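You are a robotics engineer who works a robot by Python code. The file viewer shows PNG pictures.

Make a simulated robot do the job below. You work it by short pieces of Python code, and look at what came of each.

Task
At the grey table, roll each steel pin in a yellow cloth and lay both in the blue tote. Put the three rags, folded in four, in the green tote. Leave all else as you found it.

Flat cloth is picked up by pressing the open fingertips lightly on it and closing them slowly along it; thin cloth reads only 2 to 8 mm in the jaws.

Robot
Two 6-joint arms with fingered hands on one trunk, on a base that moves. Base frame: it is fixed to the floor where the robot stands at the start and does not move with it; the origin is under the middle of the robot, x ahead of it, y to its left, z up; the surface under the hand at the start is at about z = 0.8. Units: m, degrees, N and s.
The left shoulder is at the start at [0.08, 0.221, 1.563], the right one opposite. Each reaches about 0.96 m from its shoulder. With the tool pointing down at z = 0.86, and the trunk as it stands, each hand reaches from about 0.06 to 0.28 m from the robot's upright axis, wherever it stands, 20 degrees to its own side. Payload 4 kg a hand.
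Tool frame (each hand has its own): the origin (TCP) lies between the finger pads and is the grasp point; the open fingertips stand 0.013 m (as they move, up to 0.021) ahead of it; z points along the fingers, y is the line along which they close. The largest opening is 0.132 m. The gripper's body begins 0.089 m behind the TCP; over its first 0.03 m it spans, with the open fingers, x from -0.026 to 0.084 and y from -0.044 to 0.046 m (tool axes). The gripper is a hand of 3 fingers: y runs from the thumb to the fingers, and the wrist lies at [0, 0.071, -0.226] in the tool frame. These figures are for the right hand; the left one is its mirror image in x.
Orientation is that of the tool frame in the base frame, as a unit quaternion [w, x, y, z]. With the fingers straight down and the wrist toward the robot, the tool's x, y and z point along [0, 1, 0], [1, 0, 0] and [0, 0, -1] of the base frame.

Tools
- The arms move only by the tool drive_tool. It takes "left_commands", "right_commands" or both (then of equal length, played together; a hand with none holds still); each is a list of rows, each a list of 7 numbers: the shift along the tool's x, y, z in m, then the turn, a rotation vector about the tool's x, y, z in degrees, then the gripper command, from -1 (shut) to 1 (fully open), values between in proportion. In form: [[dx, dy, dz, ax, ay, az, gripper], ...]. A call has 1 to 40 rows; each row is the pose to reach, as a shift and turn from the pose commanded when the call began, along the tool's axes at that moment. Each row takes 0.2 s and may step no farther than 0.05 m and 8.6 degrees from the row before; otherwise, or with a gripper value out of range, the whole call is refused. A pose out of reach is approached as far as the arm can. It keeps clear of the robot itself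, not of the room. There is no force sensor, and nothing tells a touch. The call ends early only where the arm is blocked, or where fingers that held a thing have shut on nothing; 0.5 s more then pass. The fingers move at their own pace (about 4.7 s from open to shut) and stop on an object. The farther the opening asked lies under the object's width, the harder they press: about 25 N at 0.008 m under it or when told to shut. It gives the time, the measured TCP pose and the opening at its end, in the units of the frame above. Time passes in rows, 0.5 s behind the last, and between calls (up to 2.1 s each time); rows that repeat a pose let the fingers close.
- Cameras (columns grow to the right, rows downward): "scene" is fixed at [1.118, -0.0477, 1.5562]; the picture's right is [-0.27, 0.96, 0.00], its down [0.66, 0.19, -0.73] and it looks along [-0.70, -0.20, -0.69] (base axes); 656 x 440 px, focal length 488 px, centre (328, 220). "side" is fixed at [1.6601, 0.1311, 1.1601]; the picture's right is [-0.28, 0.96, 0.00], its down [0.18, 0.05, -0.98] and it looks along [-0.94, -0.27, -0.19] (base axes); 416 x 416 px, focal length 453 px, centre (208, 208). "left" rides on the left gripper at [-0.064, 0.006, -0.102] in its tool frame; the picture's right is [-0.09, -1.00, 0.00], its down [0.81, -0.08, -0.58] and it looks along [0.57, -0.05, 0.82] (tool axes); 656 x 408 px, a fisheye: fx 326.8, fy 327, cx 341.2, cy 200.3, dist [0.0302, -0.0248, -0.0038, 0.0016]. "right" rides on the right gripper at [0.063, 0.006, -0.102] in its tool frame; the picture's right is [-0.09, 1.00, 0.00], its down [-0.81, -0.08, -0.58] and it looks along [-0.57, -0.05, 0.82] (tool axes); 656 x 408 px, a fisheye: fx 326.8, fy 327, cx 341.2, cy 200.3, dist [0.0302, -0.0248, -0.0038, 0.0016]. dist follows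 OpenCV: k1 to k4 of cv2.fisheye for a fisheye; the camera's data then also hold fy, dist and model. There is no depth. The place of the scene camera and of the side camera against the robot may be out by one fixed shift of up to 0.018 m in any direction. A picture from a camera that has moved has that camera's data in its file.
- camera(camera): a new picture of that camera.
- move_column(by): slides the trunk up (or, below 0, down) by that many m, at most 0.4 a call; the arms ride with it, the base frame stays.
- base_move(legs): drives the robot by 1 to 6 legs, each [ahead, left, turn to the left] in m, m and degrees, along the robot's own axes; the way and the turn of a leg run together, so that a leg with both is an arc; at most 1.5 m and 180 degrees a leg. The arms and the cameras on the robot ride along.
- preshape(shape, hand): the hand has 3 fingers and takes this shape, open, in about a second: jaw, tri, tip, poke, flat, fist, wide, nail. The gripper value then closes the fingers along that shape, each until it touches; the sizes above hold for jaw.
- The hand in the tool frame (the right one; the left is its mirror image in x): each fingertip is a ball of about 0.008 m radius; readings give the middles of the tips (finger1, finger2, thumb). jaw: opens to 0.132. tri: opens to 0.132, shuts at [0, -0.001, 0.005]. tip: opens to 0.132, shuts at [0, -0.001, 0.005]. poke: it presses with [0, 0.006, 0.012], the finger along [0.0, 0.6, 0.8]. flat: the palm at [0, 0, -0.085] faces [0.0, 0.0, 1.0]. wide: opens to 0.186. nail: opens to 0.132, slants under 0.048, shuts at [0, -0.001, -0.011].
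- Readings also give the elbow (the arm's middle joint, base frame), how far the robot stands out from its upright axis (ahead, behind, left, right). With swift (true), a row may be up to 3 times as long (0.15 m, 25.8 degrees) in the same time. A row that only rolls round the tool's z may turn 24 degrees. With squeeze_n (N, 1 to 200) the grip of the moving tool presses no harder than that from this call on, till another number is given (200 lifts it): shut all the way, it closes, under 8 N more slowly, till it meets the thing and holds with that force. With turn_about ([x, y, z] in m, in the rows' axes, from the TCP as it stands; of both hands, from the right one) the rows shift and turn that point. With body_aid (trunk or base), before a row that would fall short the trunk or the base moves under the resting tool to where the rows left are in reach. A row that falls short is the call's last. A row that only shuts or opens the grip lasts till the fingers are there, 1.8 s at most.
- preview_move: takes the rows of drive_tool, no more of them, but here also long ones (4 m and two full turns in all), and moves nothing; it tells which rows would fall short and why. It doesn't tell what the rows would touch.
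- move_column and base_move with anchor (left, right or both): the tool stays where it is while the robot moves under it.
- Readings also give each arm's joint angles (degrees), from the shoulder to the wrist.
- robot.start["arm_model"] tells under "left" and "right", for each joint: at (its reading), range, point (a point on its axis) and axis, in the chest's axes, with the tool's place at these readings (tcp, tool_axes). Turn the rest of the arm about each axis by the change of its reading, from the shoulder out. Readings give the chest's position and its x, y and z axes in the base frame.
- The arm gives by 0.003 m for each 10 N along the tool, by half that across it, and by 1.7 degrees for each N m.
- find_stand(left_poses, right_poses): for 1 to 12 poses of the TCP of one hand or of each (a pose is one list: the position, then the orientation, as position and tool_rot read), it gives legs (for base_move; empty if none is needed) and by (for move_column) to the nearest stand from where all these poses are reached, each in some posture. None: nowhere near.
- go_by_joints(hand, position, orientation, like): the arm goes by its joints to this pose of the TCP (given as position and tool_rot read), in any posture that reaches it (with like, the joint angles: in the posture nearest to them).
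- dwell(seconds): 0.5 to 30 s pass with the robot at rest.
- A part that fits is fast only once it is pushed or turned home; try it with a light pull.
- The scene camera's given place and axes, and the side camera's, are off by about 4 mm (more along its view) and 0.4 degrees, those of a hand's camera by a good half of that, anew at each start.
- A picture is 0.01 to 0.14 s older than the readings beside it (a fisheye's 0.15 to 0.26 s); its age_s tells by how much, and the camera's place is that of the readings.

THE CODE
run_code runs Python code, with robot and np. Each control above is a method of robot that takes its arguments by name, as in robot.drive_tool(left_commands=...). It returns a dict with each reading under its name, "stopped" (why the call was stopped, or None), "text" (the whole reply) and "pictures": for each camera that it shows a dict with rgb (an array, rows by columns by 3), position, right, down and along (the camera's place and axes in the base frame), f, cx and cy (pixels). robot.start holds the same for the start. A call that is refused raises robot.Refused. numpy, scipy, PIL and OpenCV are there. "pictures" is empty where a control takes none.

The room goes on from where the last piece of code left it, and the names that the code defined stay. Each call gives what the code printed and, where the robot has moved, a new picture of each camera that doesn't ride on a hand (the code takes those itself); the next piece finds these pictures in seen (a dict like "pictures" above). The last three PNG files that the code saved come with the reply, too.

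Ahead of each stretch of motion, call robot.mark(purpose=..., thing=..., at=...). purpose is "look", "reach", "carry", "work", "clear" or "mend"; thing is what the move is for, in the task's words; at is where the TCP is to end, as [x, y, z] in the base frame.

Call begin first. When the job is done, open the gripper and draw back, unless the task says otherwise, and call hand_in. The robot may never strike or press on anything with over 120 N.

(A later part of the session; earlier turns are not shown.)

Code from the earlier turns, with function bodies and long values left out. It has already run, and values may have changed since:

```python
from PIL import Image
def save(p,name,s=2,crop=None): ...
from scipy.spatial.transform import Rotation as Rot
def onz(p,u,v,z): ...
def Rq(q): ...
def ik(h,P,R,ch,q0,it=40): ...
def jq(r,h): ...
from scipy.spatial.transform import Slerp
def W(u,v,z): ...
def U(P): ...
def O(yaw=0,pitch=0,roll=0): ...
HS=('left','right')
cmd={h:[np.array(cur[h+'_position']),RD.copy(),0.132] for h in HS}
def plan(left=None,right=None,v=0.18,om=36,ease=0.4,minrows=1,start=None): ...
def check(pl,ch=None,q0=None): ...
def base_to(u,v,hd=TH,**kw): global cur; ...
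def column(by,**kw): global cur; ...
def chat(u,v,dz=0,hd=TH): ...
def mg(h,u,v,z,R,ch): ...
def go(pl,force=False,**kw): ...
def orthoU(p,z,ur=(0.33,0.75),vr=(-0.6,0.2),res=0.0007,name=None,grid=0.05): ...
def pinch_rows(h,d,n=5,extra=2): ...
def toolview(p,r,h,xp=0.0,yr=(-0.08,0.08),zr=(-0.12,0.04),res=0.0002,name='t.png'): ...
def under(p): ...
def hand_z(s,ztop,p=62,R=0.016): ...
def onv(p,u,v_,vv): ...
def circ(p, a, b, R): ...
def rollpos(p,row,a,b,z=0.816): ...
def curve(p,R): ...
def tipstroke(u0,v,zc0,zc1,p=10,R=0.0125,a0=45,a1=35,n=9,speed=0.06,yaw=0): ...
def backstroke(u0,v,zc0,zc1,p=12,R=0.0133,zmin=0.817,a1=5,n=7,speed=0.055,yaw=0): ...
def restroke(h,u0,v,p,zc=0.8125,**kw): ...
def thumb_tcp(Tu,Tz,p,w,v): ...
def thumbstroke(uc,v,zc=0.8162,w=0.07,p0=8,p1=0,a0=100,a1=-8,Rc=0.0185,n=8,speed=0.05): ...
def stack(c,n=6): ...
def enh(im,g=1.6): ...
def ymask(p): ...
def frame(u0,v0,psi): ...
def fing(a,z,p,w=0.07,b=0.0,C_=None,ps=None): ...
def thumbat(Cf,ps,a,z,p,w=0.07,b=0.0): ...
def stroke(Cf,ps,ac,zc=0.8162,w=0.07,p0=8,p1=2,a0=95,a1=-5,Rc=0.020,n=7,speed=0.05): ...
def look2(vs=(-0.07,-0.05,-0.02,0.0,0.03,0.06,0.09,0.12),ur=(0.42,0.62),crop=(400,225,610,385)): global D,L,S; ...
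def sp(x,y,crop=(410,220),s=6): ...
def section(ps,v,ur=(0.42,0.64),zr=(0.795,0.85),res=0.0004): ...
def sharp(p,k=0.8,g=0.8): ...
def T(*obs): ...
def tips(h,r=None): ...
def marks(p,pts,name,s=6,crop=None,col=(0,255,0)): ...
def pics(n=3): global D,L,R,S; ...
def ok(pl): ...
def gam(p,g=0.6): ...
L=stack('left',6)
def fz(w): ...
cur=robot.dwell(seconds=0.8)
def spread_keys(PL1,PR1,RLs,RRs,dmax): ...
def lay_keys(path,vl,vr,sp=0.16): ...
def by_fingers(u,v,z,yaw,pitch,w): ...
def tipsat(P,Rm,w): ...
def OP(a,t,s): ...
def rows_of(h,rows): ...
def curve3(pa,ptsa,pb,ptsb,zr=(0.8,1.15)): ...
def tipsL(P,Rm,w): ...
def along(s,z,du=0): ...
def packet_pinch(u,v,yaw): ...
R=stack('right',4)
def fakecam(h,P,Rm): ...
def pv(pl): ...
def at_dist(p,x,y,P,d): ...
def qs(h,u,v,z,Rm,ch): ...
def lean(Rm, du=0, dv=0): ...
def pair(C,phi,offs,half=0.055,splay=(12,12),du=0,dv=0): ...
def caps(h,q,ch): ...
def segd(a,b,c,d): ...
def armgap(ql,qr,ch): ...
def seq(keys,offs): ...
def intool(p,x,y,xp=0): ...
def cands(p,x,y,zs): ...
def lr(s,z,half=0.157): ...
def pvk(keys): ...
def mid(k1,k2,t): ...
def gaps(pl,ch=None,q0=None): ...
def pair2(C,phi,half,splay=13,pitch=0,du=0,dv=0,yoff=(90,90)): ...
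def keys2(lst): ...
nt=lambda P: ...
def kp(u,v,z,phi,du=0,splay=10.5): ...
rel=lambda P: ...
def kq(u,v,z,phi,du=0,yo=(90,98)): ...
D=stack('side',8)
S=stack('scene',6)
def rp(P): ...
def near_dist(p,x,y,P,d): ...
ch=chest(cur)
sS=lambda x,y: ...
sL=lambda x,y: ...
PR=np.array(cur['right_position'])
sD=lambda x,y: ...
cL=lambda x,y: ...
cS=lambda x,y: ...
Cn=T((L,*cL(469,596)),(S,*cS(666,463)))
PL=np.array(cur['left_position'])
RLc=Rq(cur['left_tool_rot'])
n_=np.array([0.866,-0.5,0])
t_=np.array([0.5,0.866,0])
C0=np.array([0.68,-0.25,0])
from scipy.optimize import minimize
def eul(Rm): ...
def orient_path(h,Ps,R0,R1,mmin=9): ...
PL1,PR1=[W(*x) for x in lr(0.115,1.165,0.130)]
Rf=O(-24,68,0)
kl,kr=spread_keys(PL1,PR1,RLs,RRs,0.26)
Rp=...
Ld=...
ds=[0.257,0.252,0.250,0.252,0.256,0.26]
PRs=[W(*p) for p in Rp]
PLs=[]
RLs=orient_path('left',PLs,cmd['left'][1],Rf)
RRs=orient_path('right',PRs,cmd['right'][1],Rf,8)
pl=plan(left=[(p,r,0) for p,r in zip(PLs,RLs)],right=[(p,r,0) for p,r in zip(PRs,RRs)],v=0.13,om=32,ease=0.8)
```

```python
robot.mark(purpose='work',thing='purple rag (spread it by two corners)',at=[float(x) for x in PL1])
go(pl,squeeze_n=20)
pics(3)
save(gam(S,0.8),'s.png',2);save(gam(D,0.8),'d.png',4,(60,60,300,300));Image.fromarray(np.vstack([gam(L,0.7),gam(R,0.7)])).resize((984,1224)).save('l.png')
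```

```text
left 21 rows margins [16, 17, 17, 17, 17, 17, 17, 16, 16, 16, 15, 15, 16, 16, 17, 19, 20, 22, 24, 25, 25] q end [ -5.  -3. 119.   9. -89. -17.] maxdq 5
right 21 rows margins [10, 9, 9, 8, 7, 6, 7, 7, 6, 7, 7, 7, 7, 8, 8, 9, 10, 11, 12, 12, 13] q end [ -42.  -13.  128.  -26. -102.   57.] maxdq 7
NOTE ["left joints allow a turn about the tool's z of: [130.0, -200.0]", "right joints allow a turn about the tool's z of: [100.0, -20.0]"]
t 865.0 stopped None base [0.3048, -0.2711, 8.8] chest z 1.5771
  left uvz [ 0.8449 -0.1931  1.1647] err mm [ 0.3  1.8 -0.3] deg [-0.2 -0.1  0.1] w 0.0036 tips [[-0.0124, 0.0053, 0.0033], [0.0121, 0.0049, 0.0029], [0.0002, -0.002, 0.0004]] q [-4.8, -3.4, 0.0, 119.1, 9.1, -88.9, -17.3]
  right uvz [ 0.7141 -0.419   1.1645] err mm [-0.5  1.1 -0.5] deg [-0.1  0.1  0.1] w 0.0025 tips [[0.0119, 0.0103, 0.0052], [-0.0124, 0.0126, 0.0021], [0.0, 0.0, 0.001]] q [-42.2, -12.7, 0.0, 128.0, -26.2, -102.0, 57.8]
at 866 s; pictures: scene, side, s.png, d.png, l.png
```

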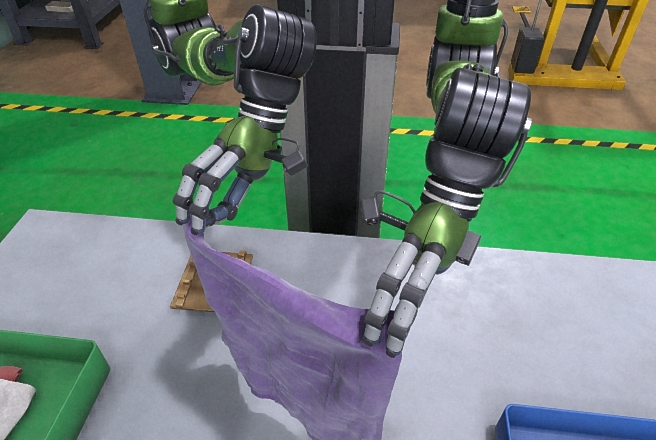

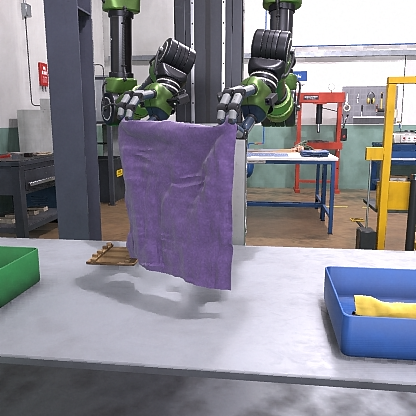

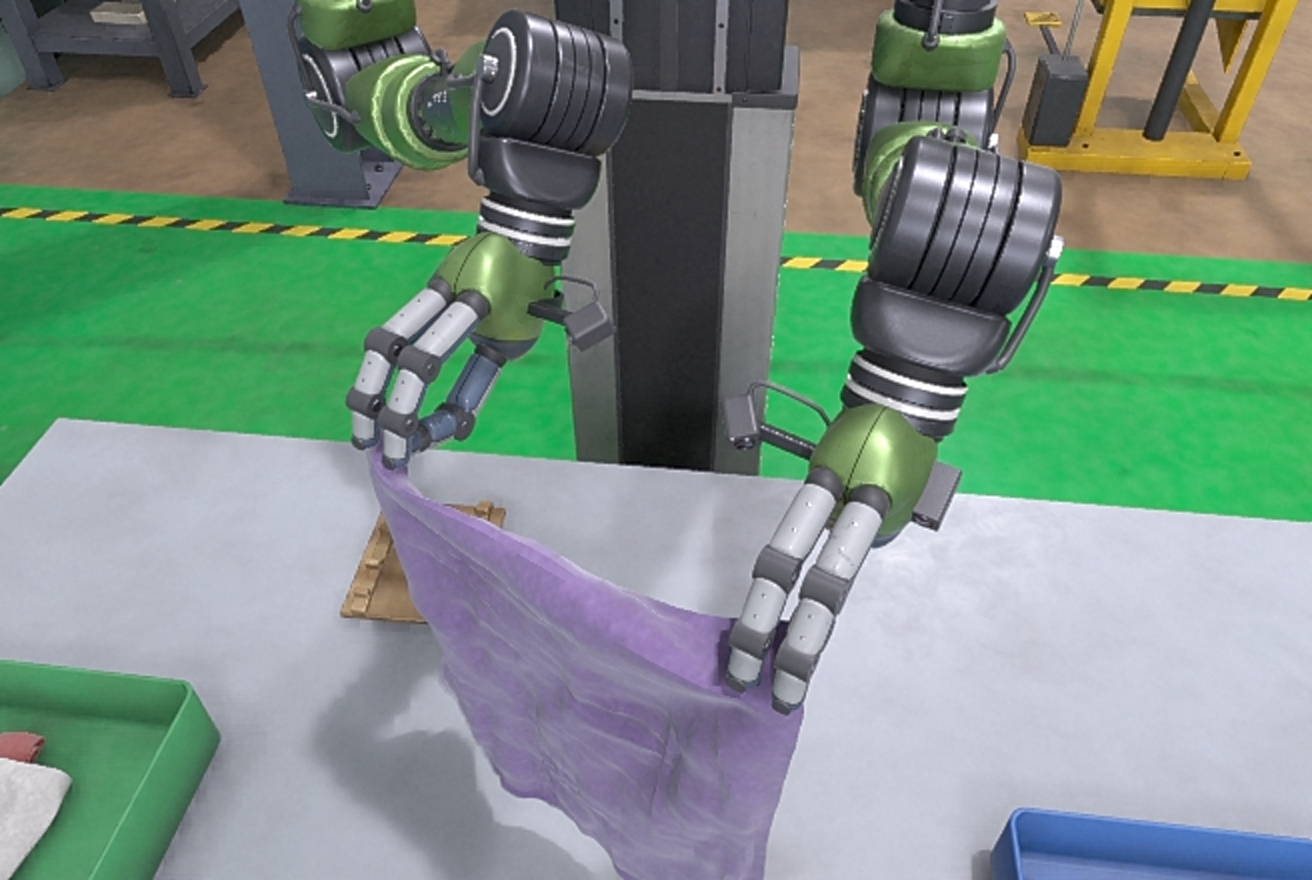

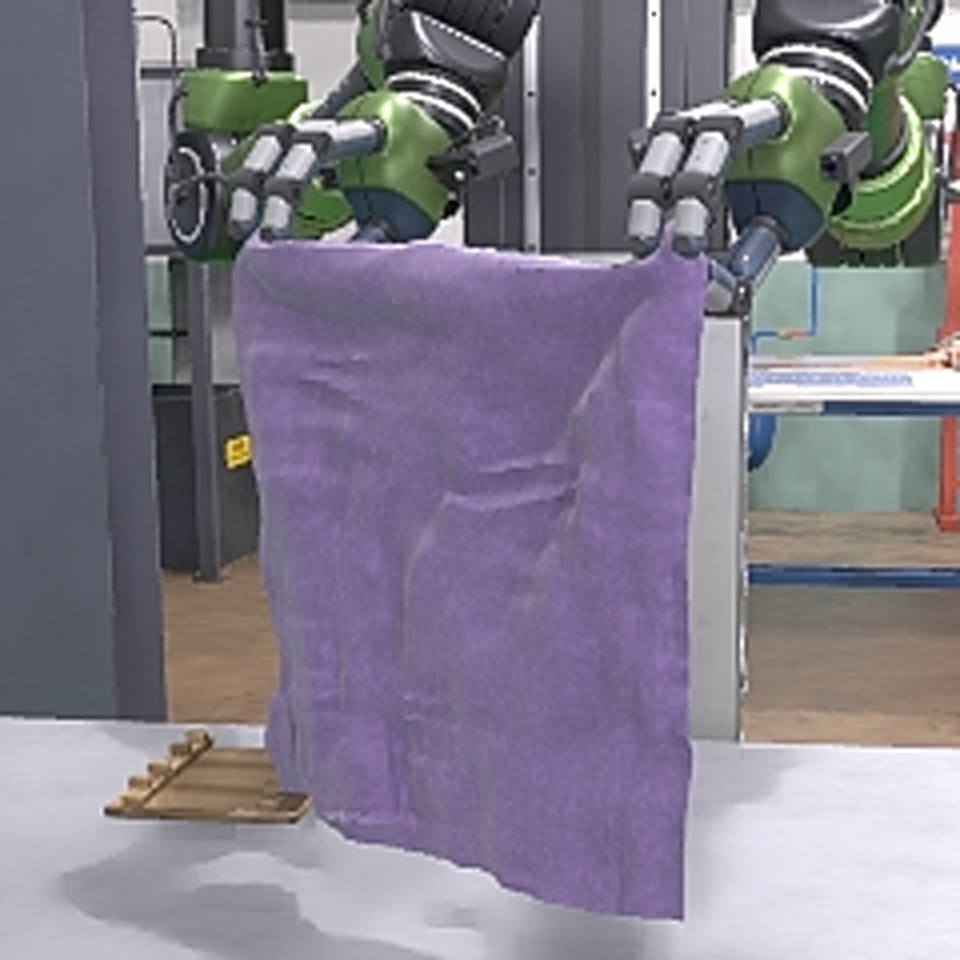

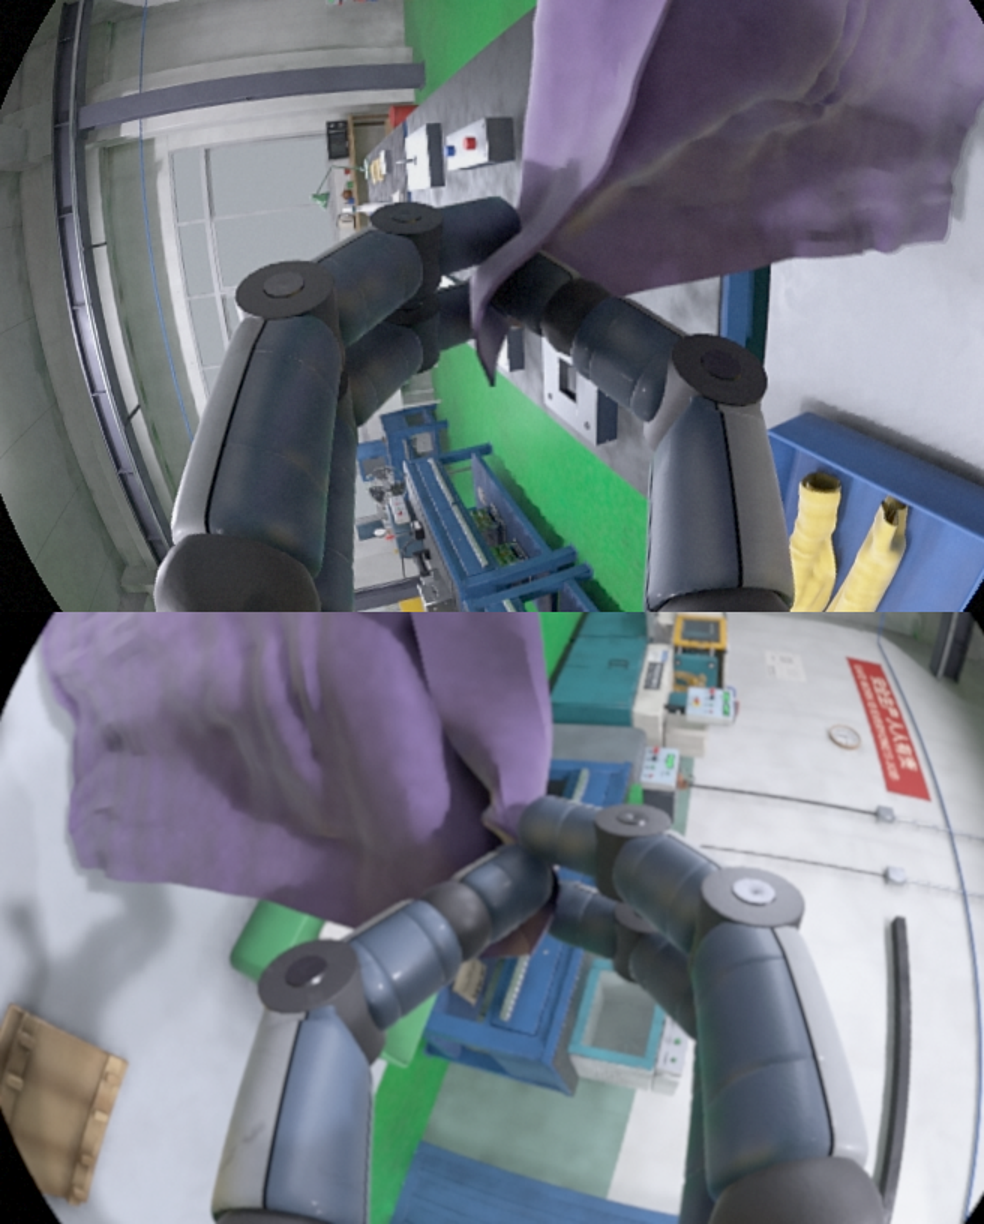

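```python
pics(5)
dD=lambda x,y:(60+x/4-0.38,60+y/4-0.38)
ST=lambda P:np.array([(U(P)-C0)@n_,(U(P)-C0)@t_,P[2]]).round(3)
a=T((D,*dD(683,918)),(L,946/1.5,241/1.5));print(ST(W(*a)))
for pD in [(280,790),(268,740),(312,815)]:
    b=T((D,*dD(*pD)),(R,85/1.5,256/1.5));print(ST(W(*b)))
save(gam(R,0.6),'r.png',4,(0,0,330,230));save(gam(D,0.7),'d.png',9,(105,170,215,295));save(gam(S,0.7),'s.png',4,(160,200,420,440))
```

```text
[ 0.846  -0.1843  0.8506] [0.0021 0.0021]
[0.111 0.14  0.851]
[ 0.7001 -0.4343  0.8608] [0.0051 0.0051]
[ 0.11  -0.15   0.861]
[ 0.6984 -0.4334  0.8876] [0.0026 0.0026]
[ 0.108 -0.15   0.888]
[ 0.6994 -0.4267  0.8495] [0.0161 0.0161]
[ 0.105 -0.143  0.85 ]
at 866 s; pictures: r.png, d.png, s.png
```

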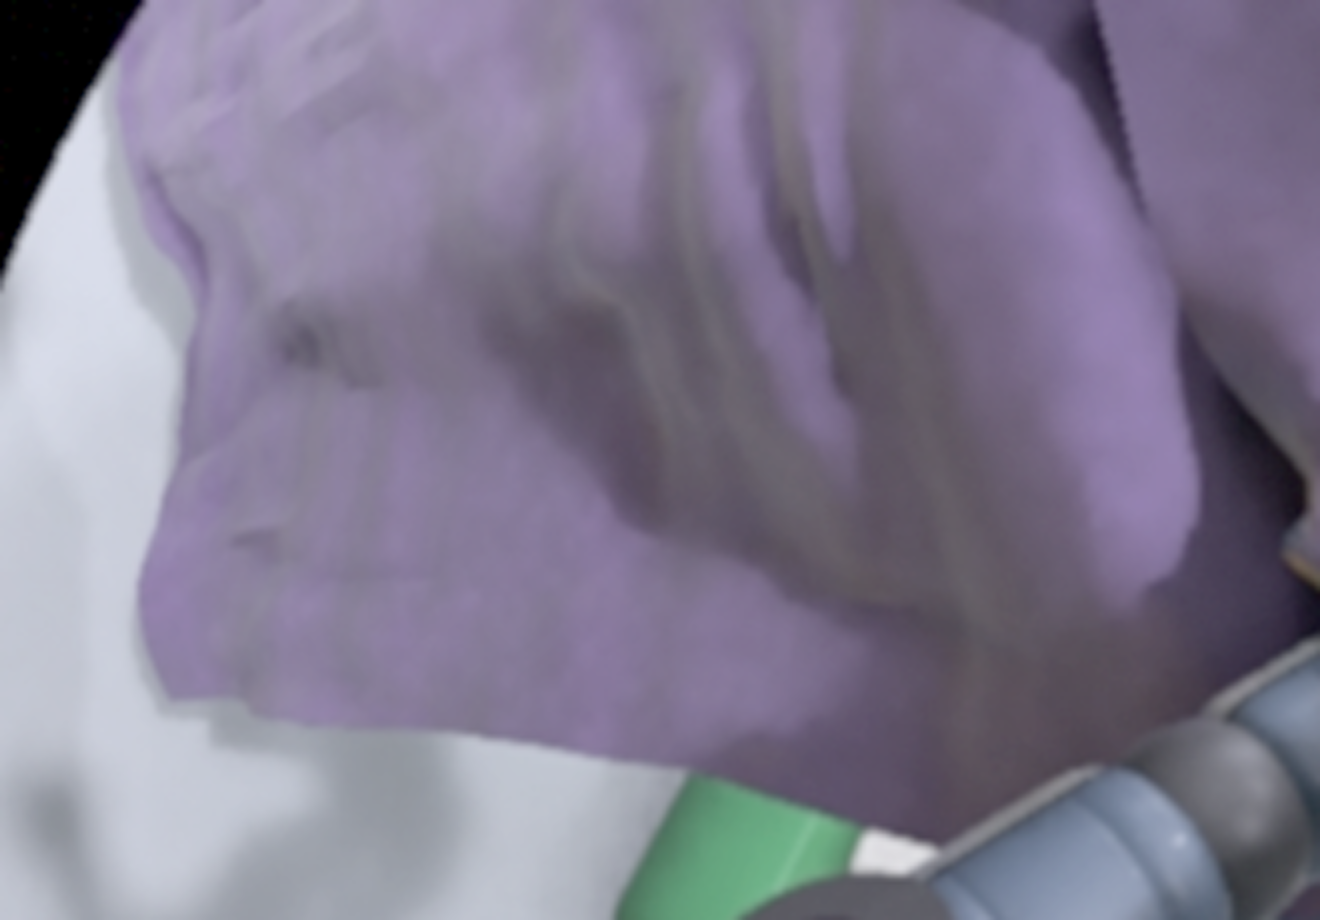

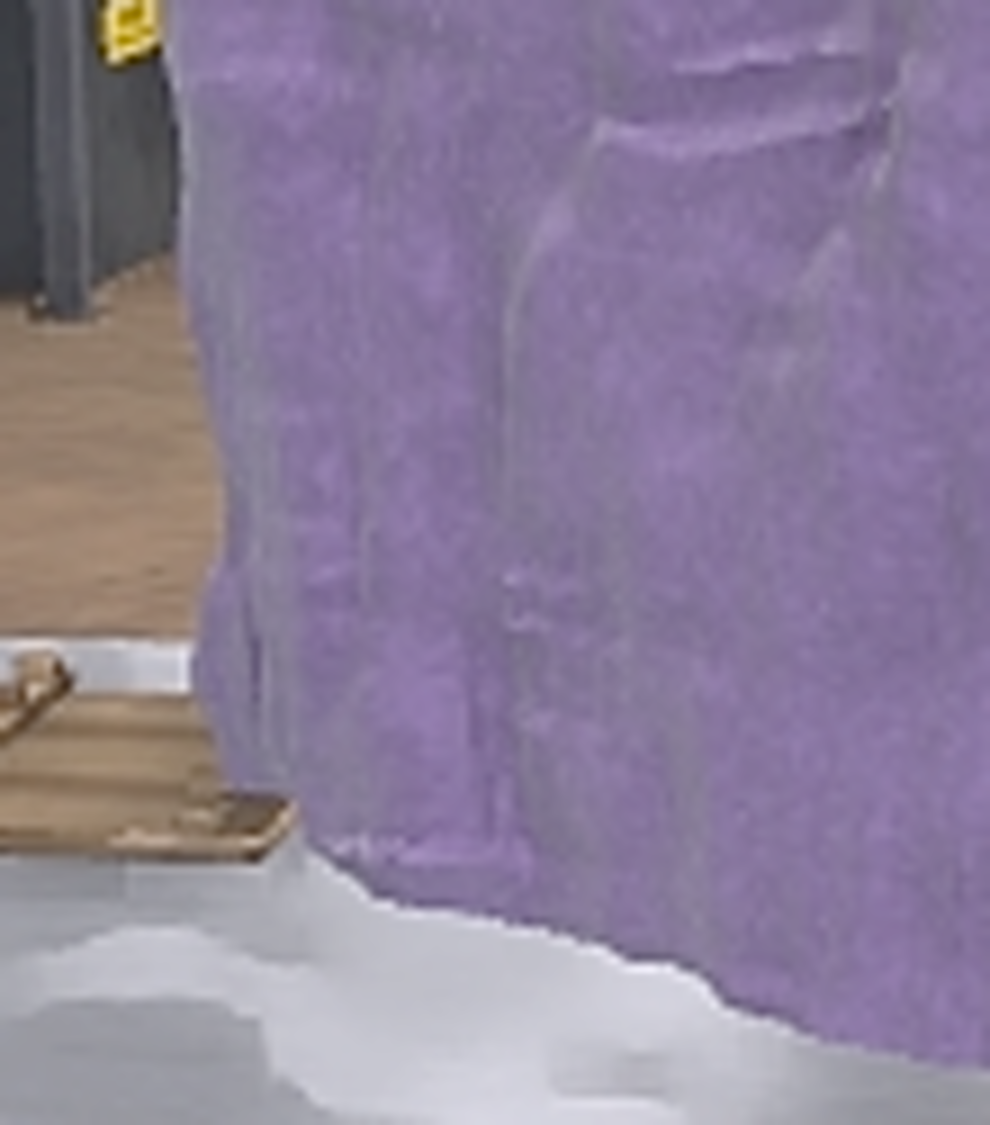

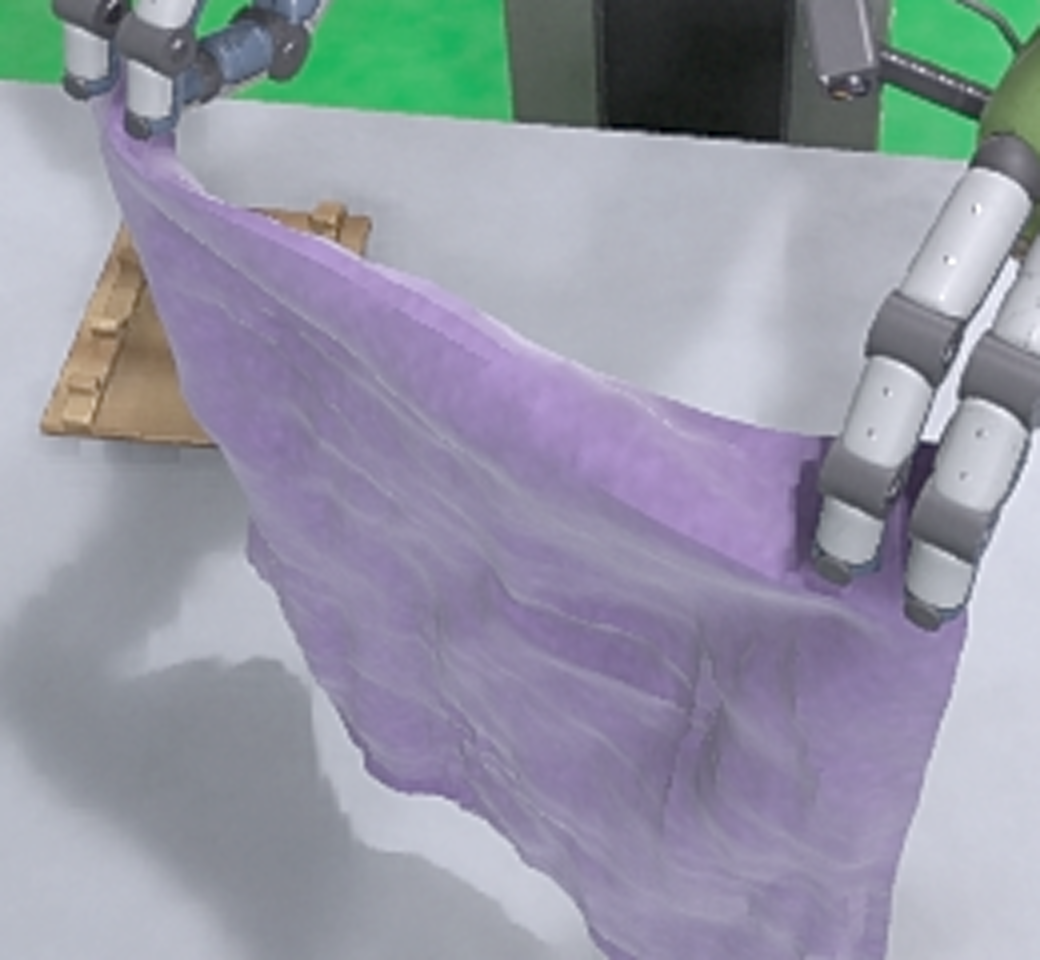

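```python
def lk(path,half=0.130,sp=0.16,w=0):
    o={'left':[],'right':[]}
    for e in path:
        s,z,p,yaw=e[:4];a,b=lr(s,z,half)
        for h,P in (('left',a),('right',b)): o[h].append((W(*P),O(yaw,p),e[4] if len(e)>4 else w,e[5] if len(e)>5 else sp))
    return o
sF=0.09
lay=[(sF-0.005,1.115,59,-24),(sF-0.09,1.03,43,-25),(sF-0.158,0.965,29,-26),(sF-0.222,0.898,16,-27),(sF-0.292,0.862,10,-28)]
pl=plan(**lk(lay),ease=0.7);q=check(pl);gaps(pl)
st={h:list(pl[h][-1]) for h in HS}
fold=[(sF-0.245,0.90,16,-28),(sF-0.168,0.928,21,-29),(sF-0.10,0.892,13,-30),(sF-0.056,0.852,6,-30),(sF-0.015,0.828,3,-30)]
p2=plan(**lk(fold),ease=0.7,start=st);q2=check(p2,q0=q);gaps(p2,q0=q)
st2={h:list(p2[h][-1]) for h in HS}
hf=0.05
for C in [(0.68,-0.25),(0.66,-0.24)]:
    k1=pair2((*C,0.88),150,0.075,splay=10.5,pitch=3,yoff=(135,135));k2=pair2((*C,0.86),150,hf,splay=10.5,pitch=3);k3=pair2((*C,0.8135),150,hf,splay=10.5,pitch=6)
    p3=plan(**keys2([(k2,0.05,None),(k3,0.05,None)]),start=st2);check(p3,q0=q2);gaps(p3,q0=q2)
print(hf,pv(pl))
```

```text
left 18 rows margins [25, 24, 22, 20, 18, 16, 14, 13, 11, 10, 9, 9, 9, 9, 10, 11, 12, 12] q end [   8.  -16.   94.  -18. -102.  -37.] maxdq 4
right 18 rows margins [13, 12, 12, 11, 11, 11, 12, 13, 14, 16, 18, 21, 24, 27, 31, 33, 35, 35] q end [-63. -12.  91.  31. -79.  86.] maxdq 5
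gaps [72, 72, 72, 72, 72, 72, 71, 71, 71, 71, 71, 71, 71, 70, 70, 70, 70, 70]
left 14 rows margins [12, 11, 10, 9, 7, 7, 6, 6, 7, 10, 16, -99, -99, -99] q end [-13.  43.   6. -10. -85. -13.] maxdq 33
right 14 rows margins [35, 33, 30, 27, 23, 21, 19, 17, 16, 16, 16, 17, 17, 18] q end [-14.   9.  60.  25. -97.  42.] maxdq 9
gaps [70, 70, 70, 70, 70, 70, 70, 70, 70, 70, 70, 68, 66, 67]
left 16 rows margins [-99, 3, -99, -252, -247, -243, -239, -236, -233, -231, -229, -227, -225, -224, -226, -226] q end [-33. 351.  78. -38. -66. 291.] maxdq 336
right 16 rows margins [18, 20, 22, 26, 29, 33, 37, 41, 45, 49, 53, 53, 45, 40, 44, 41] q end [-26.  19.  43.  39. -44. 125.] maxdq 12
gaps [58, 40, 52, -86, -6, -15, -16, -9, 1, 11, 18, 24, 31, 37, 42, 44]
left 16 rows margins [-99, 0, -99, -250, -245, -241, -237, -233, -230, -228, -225, -223, -222, -221, -223, -223] q end [-34. 348.  81. -38. -66. 292.] maxdq 362
right 16 rows margins [18, 20, 22, 26, 29, 33, 37, 41, 46, 50, 54, 50, 42, 37, 41, 42] q end [-28.  16.  48.  37. -44. 129.] maxdq 11
gaps [58, 39, 92, 14, -6, -15, -16, -9, 1, 12, 20, 27, 34, 40, 44, 45]
0.05 ok
at 866 s; pictures: scene, side
```

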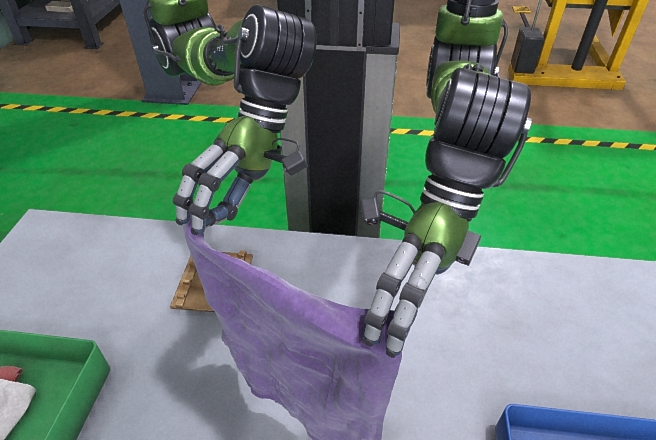

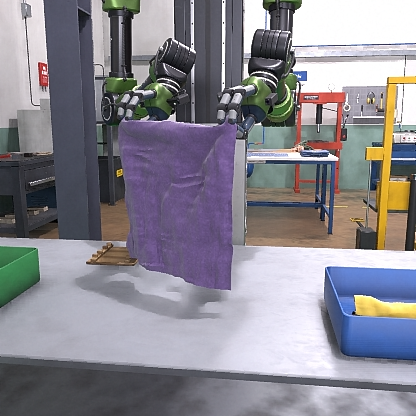

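```python
for sF in (0.06,0.045):
    lay=[(sF+0.012,1.115,60,-24),(sF-0.08,1.035,45,-25),(sF-0.155,0.967,31,-26),(sF-0.222,0.905,18,-27),(sF-0.282,0.872,13,-28)]
    pl=plan(**lk(lay),ease=0.7);q=check(pl)
    st={h:list(pl[h][-1]) for h in HS}
    fold=[(sF-0.24,0.903,17,-28),(sF-0.168,0.928,22,-29),(sF-0.10,0.892,14,-30),(sF-0.056,0.852,7,-30),(sF-0.015,0.828,4,-30),(sF+0.03,0.829,12,-30)]
    p2=plan(**lk(fold),ease=0.7,start=st);q2=check(p2,q0=q)
    st2={h:list(p2[h][-1]) for h in HS}
    C=(C0+(sF-0.084)*n_)[:2];print(C,U(pl['right'][-1][0]))
    k2=pair2((*C,0.86),150,hf,splay=10.5,pitch=3);k3=pair2((*C,0.8135),150,hf,splay=10.5,pitch=6)
    p3=plan(**keys2([(k2,0.05,None),(k3,0.05,None)]),start=st2);check(p3,q0=q2);gaps(p3,q0=q2)
print(robot.preview_move(**{h+'_commands':rows_of(h,pl[h][:40]) for h in pl})['text'])
```

```text
left 18 rows margins [25, 24, 23, 22, 20, 18, 17, 15, 14, 13, 12, 11, 11, 11, 13, 14, 15, 15] q end [  13.  -20.   99.  -18. -100.  -41.] maxdq 3
right 18 rows margins [12, 12, 12, 12, 11, 11, 12, 13, 14, 16, 19, 22, 25, 28, 32, 34, 36, 37] q end [-70. -12.  93.  28. -78.  93.] maxdq 4
left 15 rows margins [15, 13, 12, 10, 9, 9, 7, 7, 8, 11, 17, -99, -99, -99, -99] q end [-12.  42.   6.  -9. -75. -14.] maxdq 29
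right 15 rows margins [36, 34, 31, 28, 24, 23, 21, 20, 19, 18, 19, 19, 21, 22, 23] q end [-17.   6.  66.  20. -92.  44.] maxdq 9
[ 0.659216 -0.238   ] [ 0.422748 -0.25158   0.872   ]
left 17 rows margins [3, -99, -99, -248, -243, -239, -236, -233, -230, -227, -225, -224, -222, -221, -221, -222, -223] q end [-33. 347.  81. -38. -66. 292.] maxdq 369
right 17 rows margins [23, 24, 26, 29, 32, 35, 38, 41, 45, 48, 52, 54, 47, 40, 37, 40, 42] q end [-29.  16.  48.  37. -44. 130.] maxdq 10
gaps [61, 41, 70, 20, -1, -13, -16, -12, -4, 6, 17, 24, 30, 36, 41, 44, 45]
left 18 rows margins [25, 24, 23, 22, 20, 18, 17, 16, 14, 13, 12, 12, 12, 12, 13, 15, 16, 16] q end [ 16. -21. 100. -19. -98. -44.] maxdq 3
right 18 rows margins [12, 12, 11, 11, 10, 10, 11, 12, 14, 16, 19, 22, 25, 29, 33, 36, 34, 34] q end [-73. -12.  92.  27. -77.  95.] maxdq 5
left 15 rows margins [16, 15, 13, 11, 10, 9, 7, 7, 7, 10, 15, 22, 26, 24, 23] q end [-11.  32.  26.  -9. -85. -16.] maxdq 17
right 15 rows margins [34, 35, 32, 29, 26, 23, 22, 21, 20, 19, 19, 19, 21, 23, 23] q end [-18.   4.  68.  21. -91.  46.] maxdq 9
[ 0.646226 -0.2305  ] [ 0.409758 -0.24408   0.872   ]
left 17 rows margins [27, 22, 19, 18, 18, 18, 20, 21, 23, 25, 28, 31, 34, 38, 42, 47, 49] q end [-34. -15.  83. -38. -66. -68.] maxdq 12
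right 17 rows margins [23, 24, 27, 29, 32, 35, 39, 42, 46, 49, 53, 52, 45, 38, 35, 38, 40] q end [-30.  14.  50.  36. -44. 132.] maxdq 10
gaps [61, 41, 37, 20, -1, -13, -16, -12, -4, 6, 17, 26, 33, 39, 44, 44, 45]
every row is in reach
left fingertips at the last pose, as now bent (base frame): [[0.538, 0.051, 0.869], [0.546, 0.074, 0.869], [0.534, 0.066, 0.87]]
right fingertips at the last pose, as now bent (base frame): [[0.457, -0.171, 0.867], [0.451, -0.194, 0.87], [0.443, -0.178, 0.869]]
at 866 s; pictures: scene, side
```

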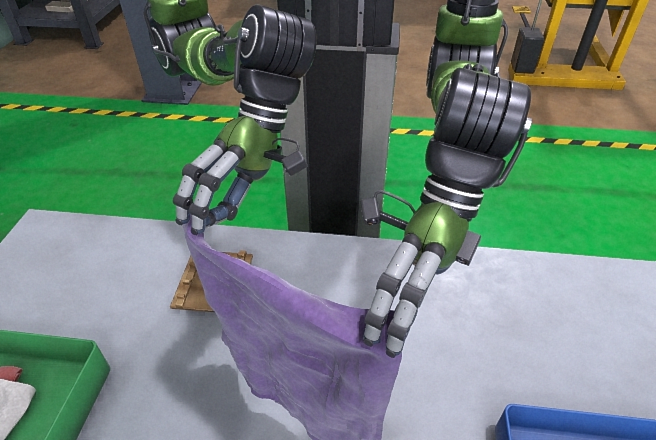

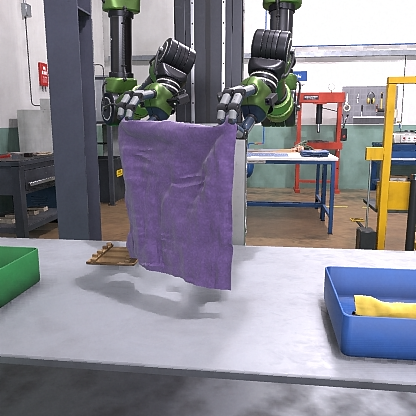

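```python
sF=0.04
lay=[(sF+0.008,1.113,60,-24),(sF-0.08,1.035,45,-25),(sF-0.155,0.967,31,-26),(sF-0.222,0.905,18,-27),(sF-0.284,0.870,13,-28)]
pl=plan(**lk(lay),ease=0.7)
robot.mark(purpose='work',thing='purple rag (lay it flat for folding)',at=[float(x) for x in pl['left'][-1][0]])
go(pl,squeeze_n=20)
pics(4)
save(gam(S,0.8),'s.png',3,(130,150,520,440));save(gam(D,0.8),'d.png',5,(70,160,300,300));Image.fromarray(np.vstack([gam(L,0.7),gam(R,0.7)])).resize((984,1224)).save('l.png')
```

```text
left 19 rows margins [25, 24, 23, 23, 21, 19, 18, 16, 15, 14, 13, 12, 12, 12, 12, 14, 16, 17, 17] q end [ 17. -22. 100. -19. -97. -45.] maxdq 3
right 19 rows margins [12, 12, 11, 11, 10, 10, 11, 12, 13, 15, 17, 20, 23, 27, 30, 34, 34, 33, 32] q end [-74. -11.  92.  27. -76.  96.] maxdq 4
NOTE ["left joints allow a turn about the tool's z of: [80.0, -160.0]", "right joints allow a turn about the tool's z of: [60.0, -70.0]"]
t 871.1 stopped None base [0.3048, -0.2711, 8.8] chest z 1.5771
  left uvz [ 0.5337 -0.015   0.8694] err mm [-0.   0.4 -0.6] deg [-0.2 -0.1  0.2] w 0.0029 tips [[-0.0126, 0.0066, 0.0036], [0.0118, 0.0048, 0.0044], [0.0008, -0.0022, -0.0004]] q [17.7, -21.7, 0.0, 99.6, -19.0, -96.8, -44.9]
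  right uvz [ 0.4037 -0.2404  0.8681] err mm [-0.   0.2 -1.9] deg [-0.4  0.1  0.1] w 0.0022 tips [[0.0121, 0.0101, 0.006], [-0.0115, 0.0139, 0.0026], [-0.0006, 0.0008, 0.001]] q [-74.0, -10.8, 0.0, 90.6, 27.2, -75.8, 96.3]
at 871 s; pictures: scene, side, s.png, d.png, l.png
```

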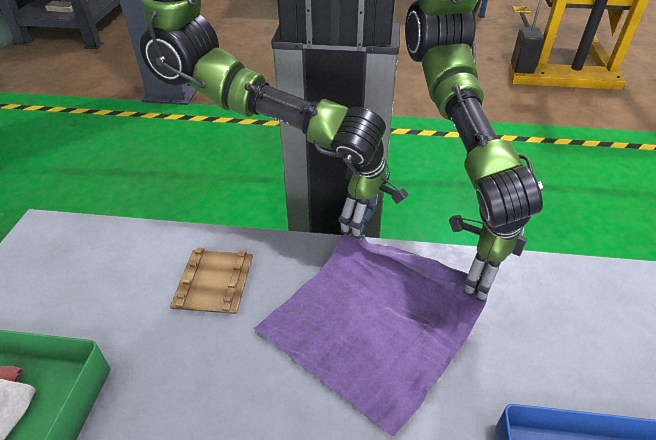

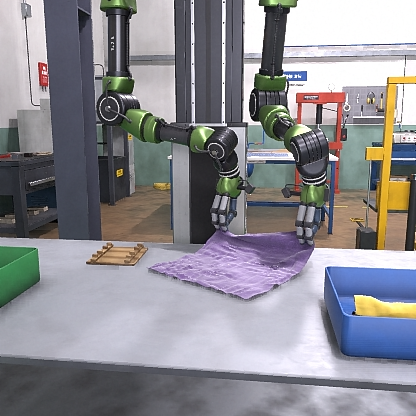

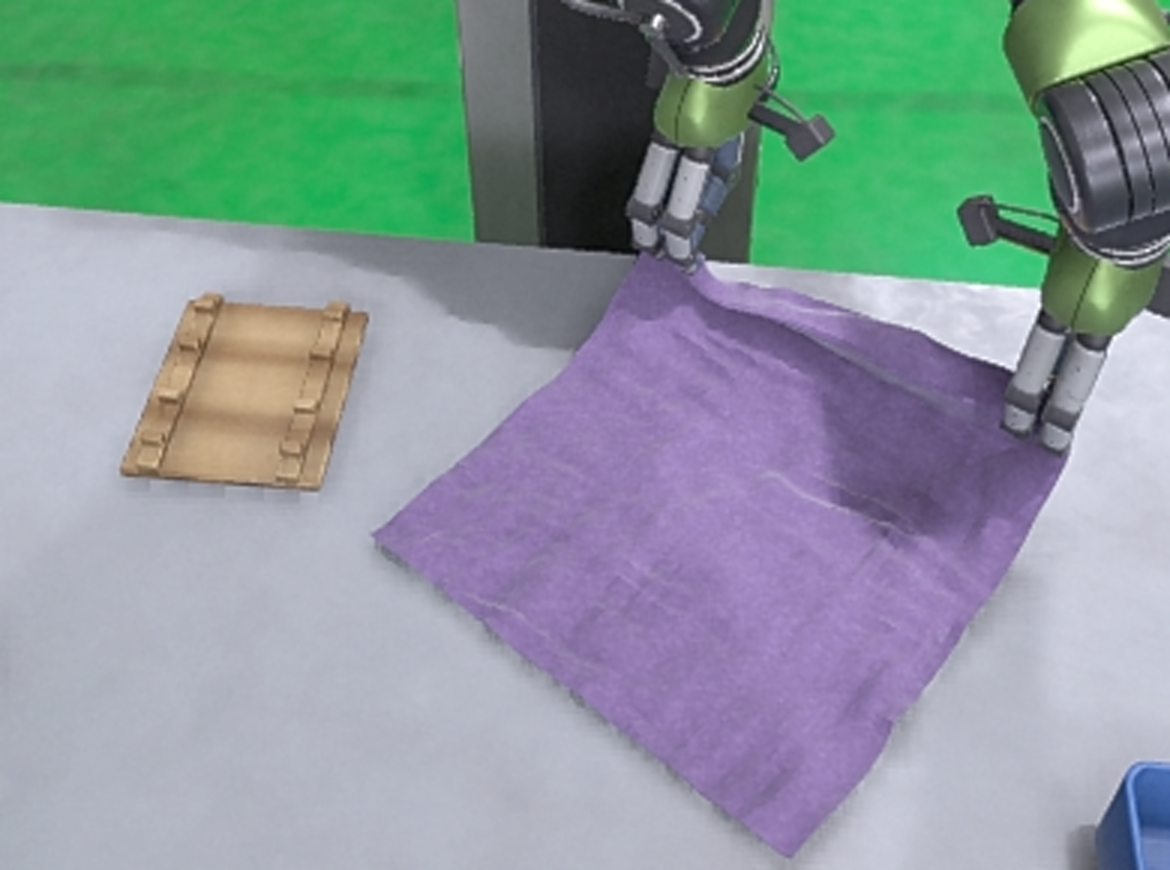

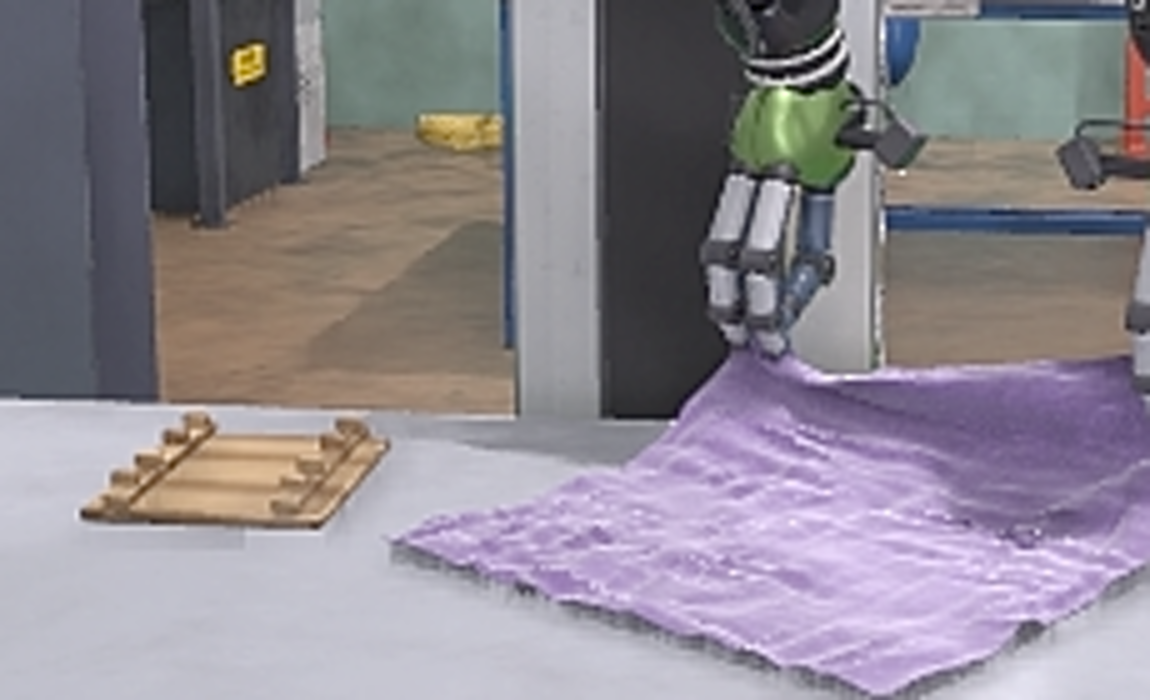

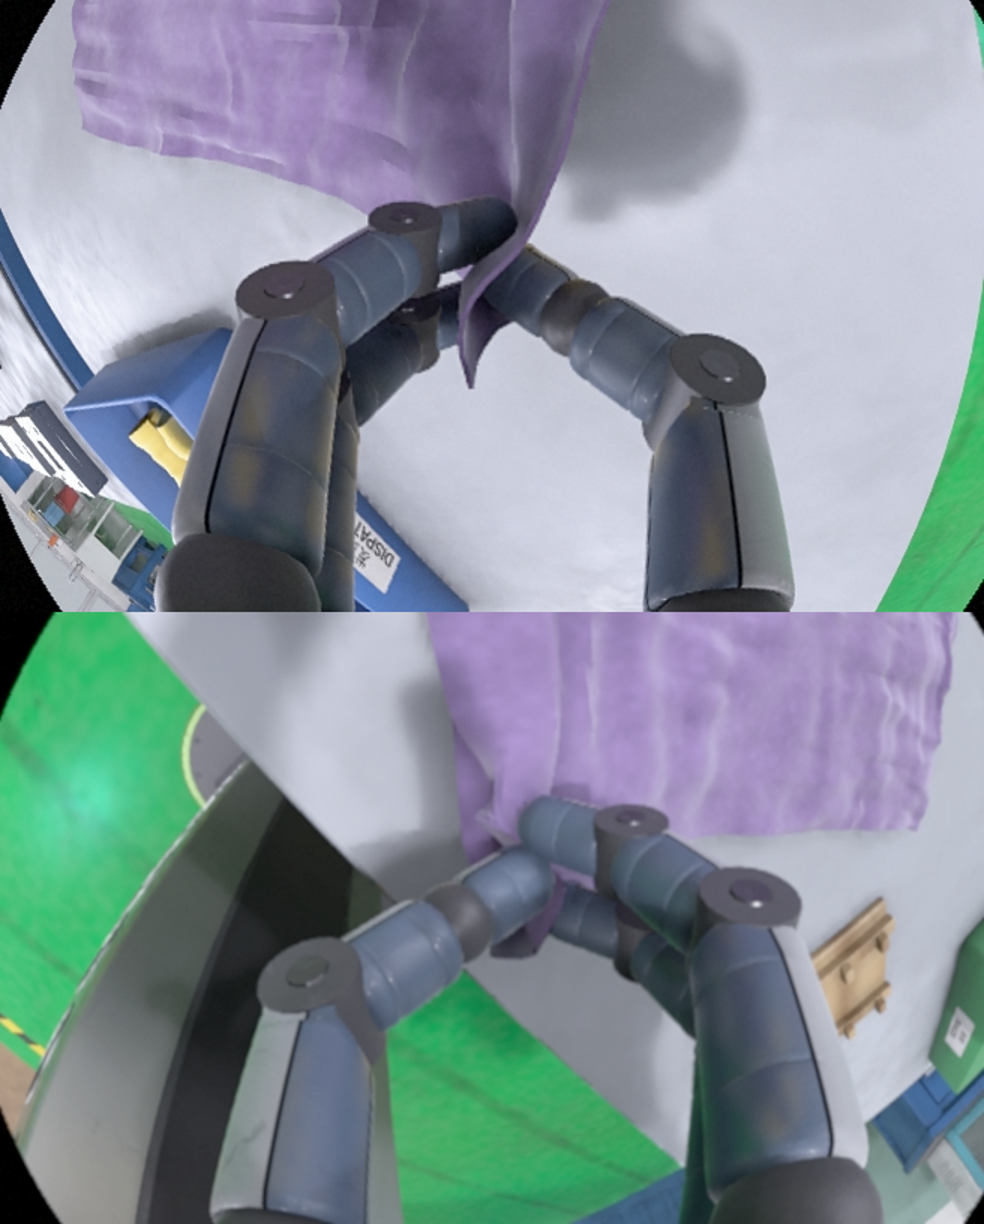

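```python
s3=lambda x,y:(130+x/3-0.33,150+y/3-0.33)
for nm,ob in (('farL',[(S,*s3(790,857)),(L,83/1.5,128/1.5)]),('farR',[(S,*s3(372,535)),(R,918/1.5,(829-612)/1.5)])):
    a=T(*ob);print(nm,ST(W(*a)),[ST(onz(*o,0.806)) for o in ob])
for p in [(890,722),(960,640),(575,360),(500,430),(580,700)]: print(p,ST(onz(S,*s3(*p),0.805)))
```

```text
[ 0.7794 -0.1547  0.8052] [0.0013 0.0013]
farL [0.038 0.132 0.805] [array([0.039, 0.131, 0.806]), array([0.037, 0.133, 0.806])]
[ 0.6185 -0.4109  0.8118] [0.0012 0.0012]
farR [ 0.027 -0.17   0.812] [array([ 0.024, -0.175,  0.806]), array([ 0.037, -0.172,  0.806])]
(890, 722) [-0.057  0.137  0.805]
(960, 640) [-0.126  0.145  0.805]
(575, 360) [-0.161 -0.161  0.805]
(500, 430) [-0.085 -0.164  0.805]
(580, 700) [ 0.034 -0.008  0.805]
at 871 s; pictures: none, as the robot has not moved
```

```python
def lk2(path):
    o={'left':[],'right':[]}
    for sl_,sr_,tc,half,z,p,yaw,w,sp in path:
        o['left'].append((W(*(C0+sl_*n_+(tc+half)*t_+[0,0,z])),O(yaw,p),w,sp));o['right'].append((W(*(C0+sr_*n_+(tc-half)*t_+[0,0,z])),O(yaw,p),w,sp))
    return o
fold=[(-0.203,-0.205,-0.003,0.13,0.903,17,-28,0,0.14),(-0.132,-0.136,-0.008,0.131,0.926,22,-28,0,0.14),(-0.066,-0.07,-0.013,0.132,0.892,14,-28,0,0.14),(-0.024,-0.028,-0.016,0.133,0.852,7,-28,0,0.11),(0.010,0.006,-0.017,0.133,0.829,3,-28,0,0.08)]
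pl=plan(**lk2(fold),ease=0.7)
robot.mark(purpose='work',thing='purple rag (first fold)',at=[float(x) for x in pl['left'][-1][0]])
go(pl,squeeze_n=20)
pics(4)
save(gam(S,0.8),'s.png',4,(220,220,500,440));save(gam(D,0.8),'d.png',6,(120,190,320,320));Image.fromarray(np.vstack([gam(L,0.7),gam(R,0.7)])).resize((984,1224)).save('l.png')
```

```text
left 16 rows margins [17, 15, 14, 12, 11, 10, 8, 7, 6, 7, 8, 10, 12, 14, 15, 16] q end [-12.  23.  40. -10. -99. -15.] maxdq 9
right 16 rows margins [33, 34, 34, 30, 27, 25, 23, 22, 21, 20, 19, 18, 18, 17, 17, 17] q end [-20.  -1.  73.  27. -97.  46.] maxdq 8
NOTE ["left joints allow a turn about the tool's z of: [150.0, -190.0]", "right joints allow a turn about the tool's z of: [110.0, -230.0]"]
t 874.9 stopped None base [0.3047, -0.2711, 8.8] chest z 1.5771
  left uvz [ 0.7468 -0.1544  0.8277] err mm [ 0.1  0.2 -1.3] deg [-0.  -0.1 -0. ] w 0.0029 tips [[-0.0126, 0.0066, 0.0036], [0.0118, 0.0048, 0.0044], [0.0008, -0.0022, -0.0004]] q [-11.3, 22.8, 0.0, 40.4, -10.2, -98.7, -15.2]
  right uvz [ 0.6114 -0.3834  0.8272] err mm [ 1.3 -0.5 -1.8] deg [-0.1  0.1  0.1] w 0.0022 tips [[0.0121, 0.0101, 0.006], [-0.0115, 0.0139, 0.0026], [-0.0006, 0.0008, 0.001]] q [-20.7, -0.7, 0.0, 72.2, 27.0, -97.0, 46.0]
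at 875 s; pictures: scene, side, s.png, d.png, l.png
```

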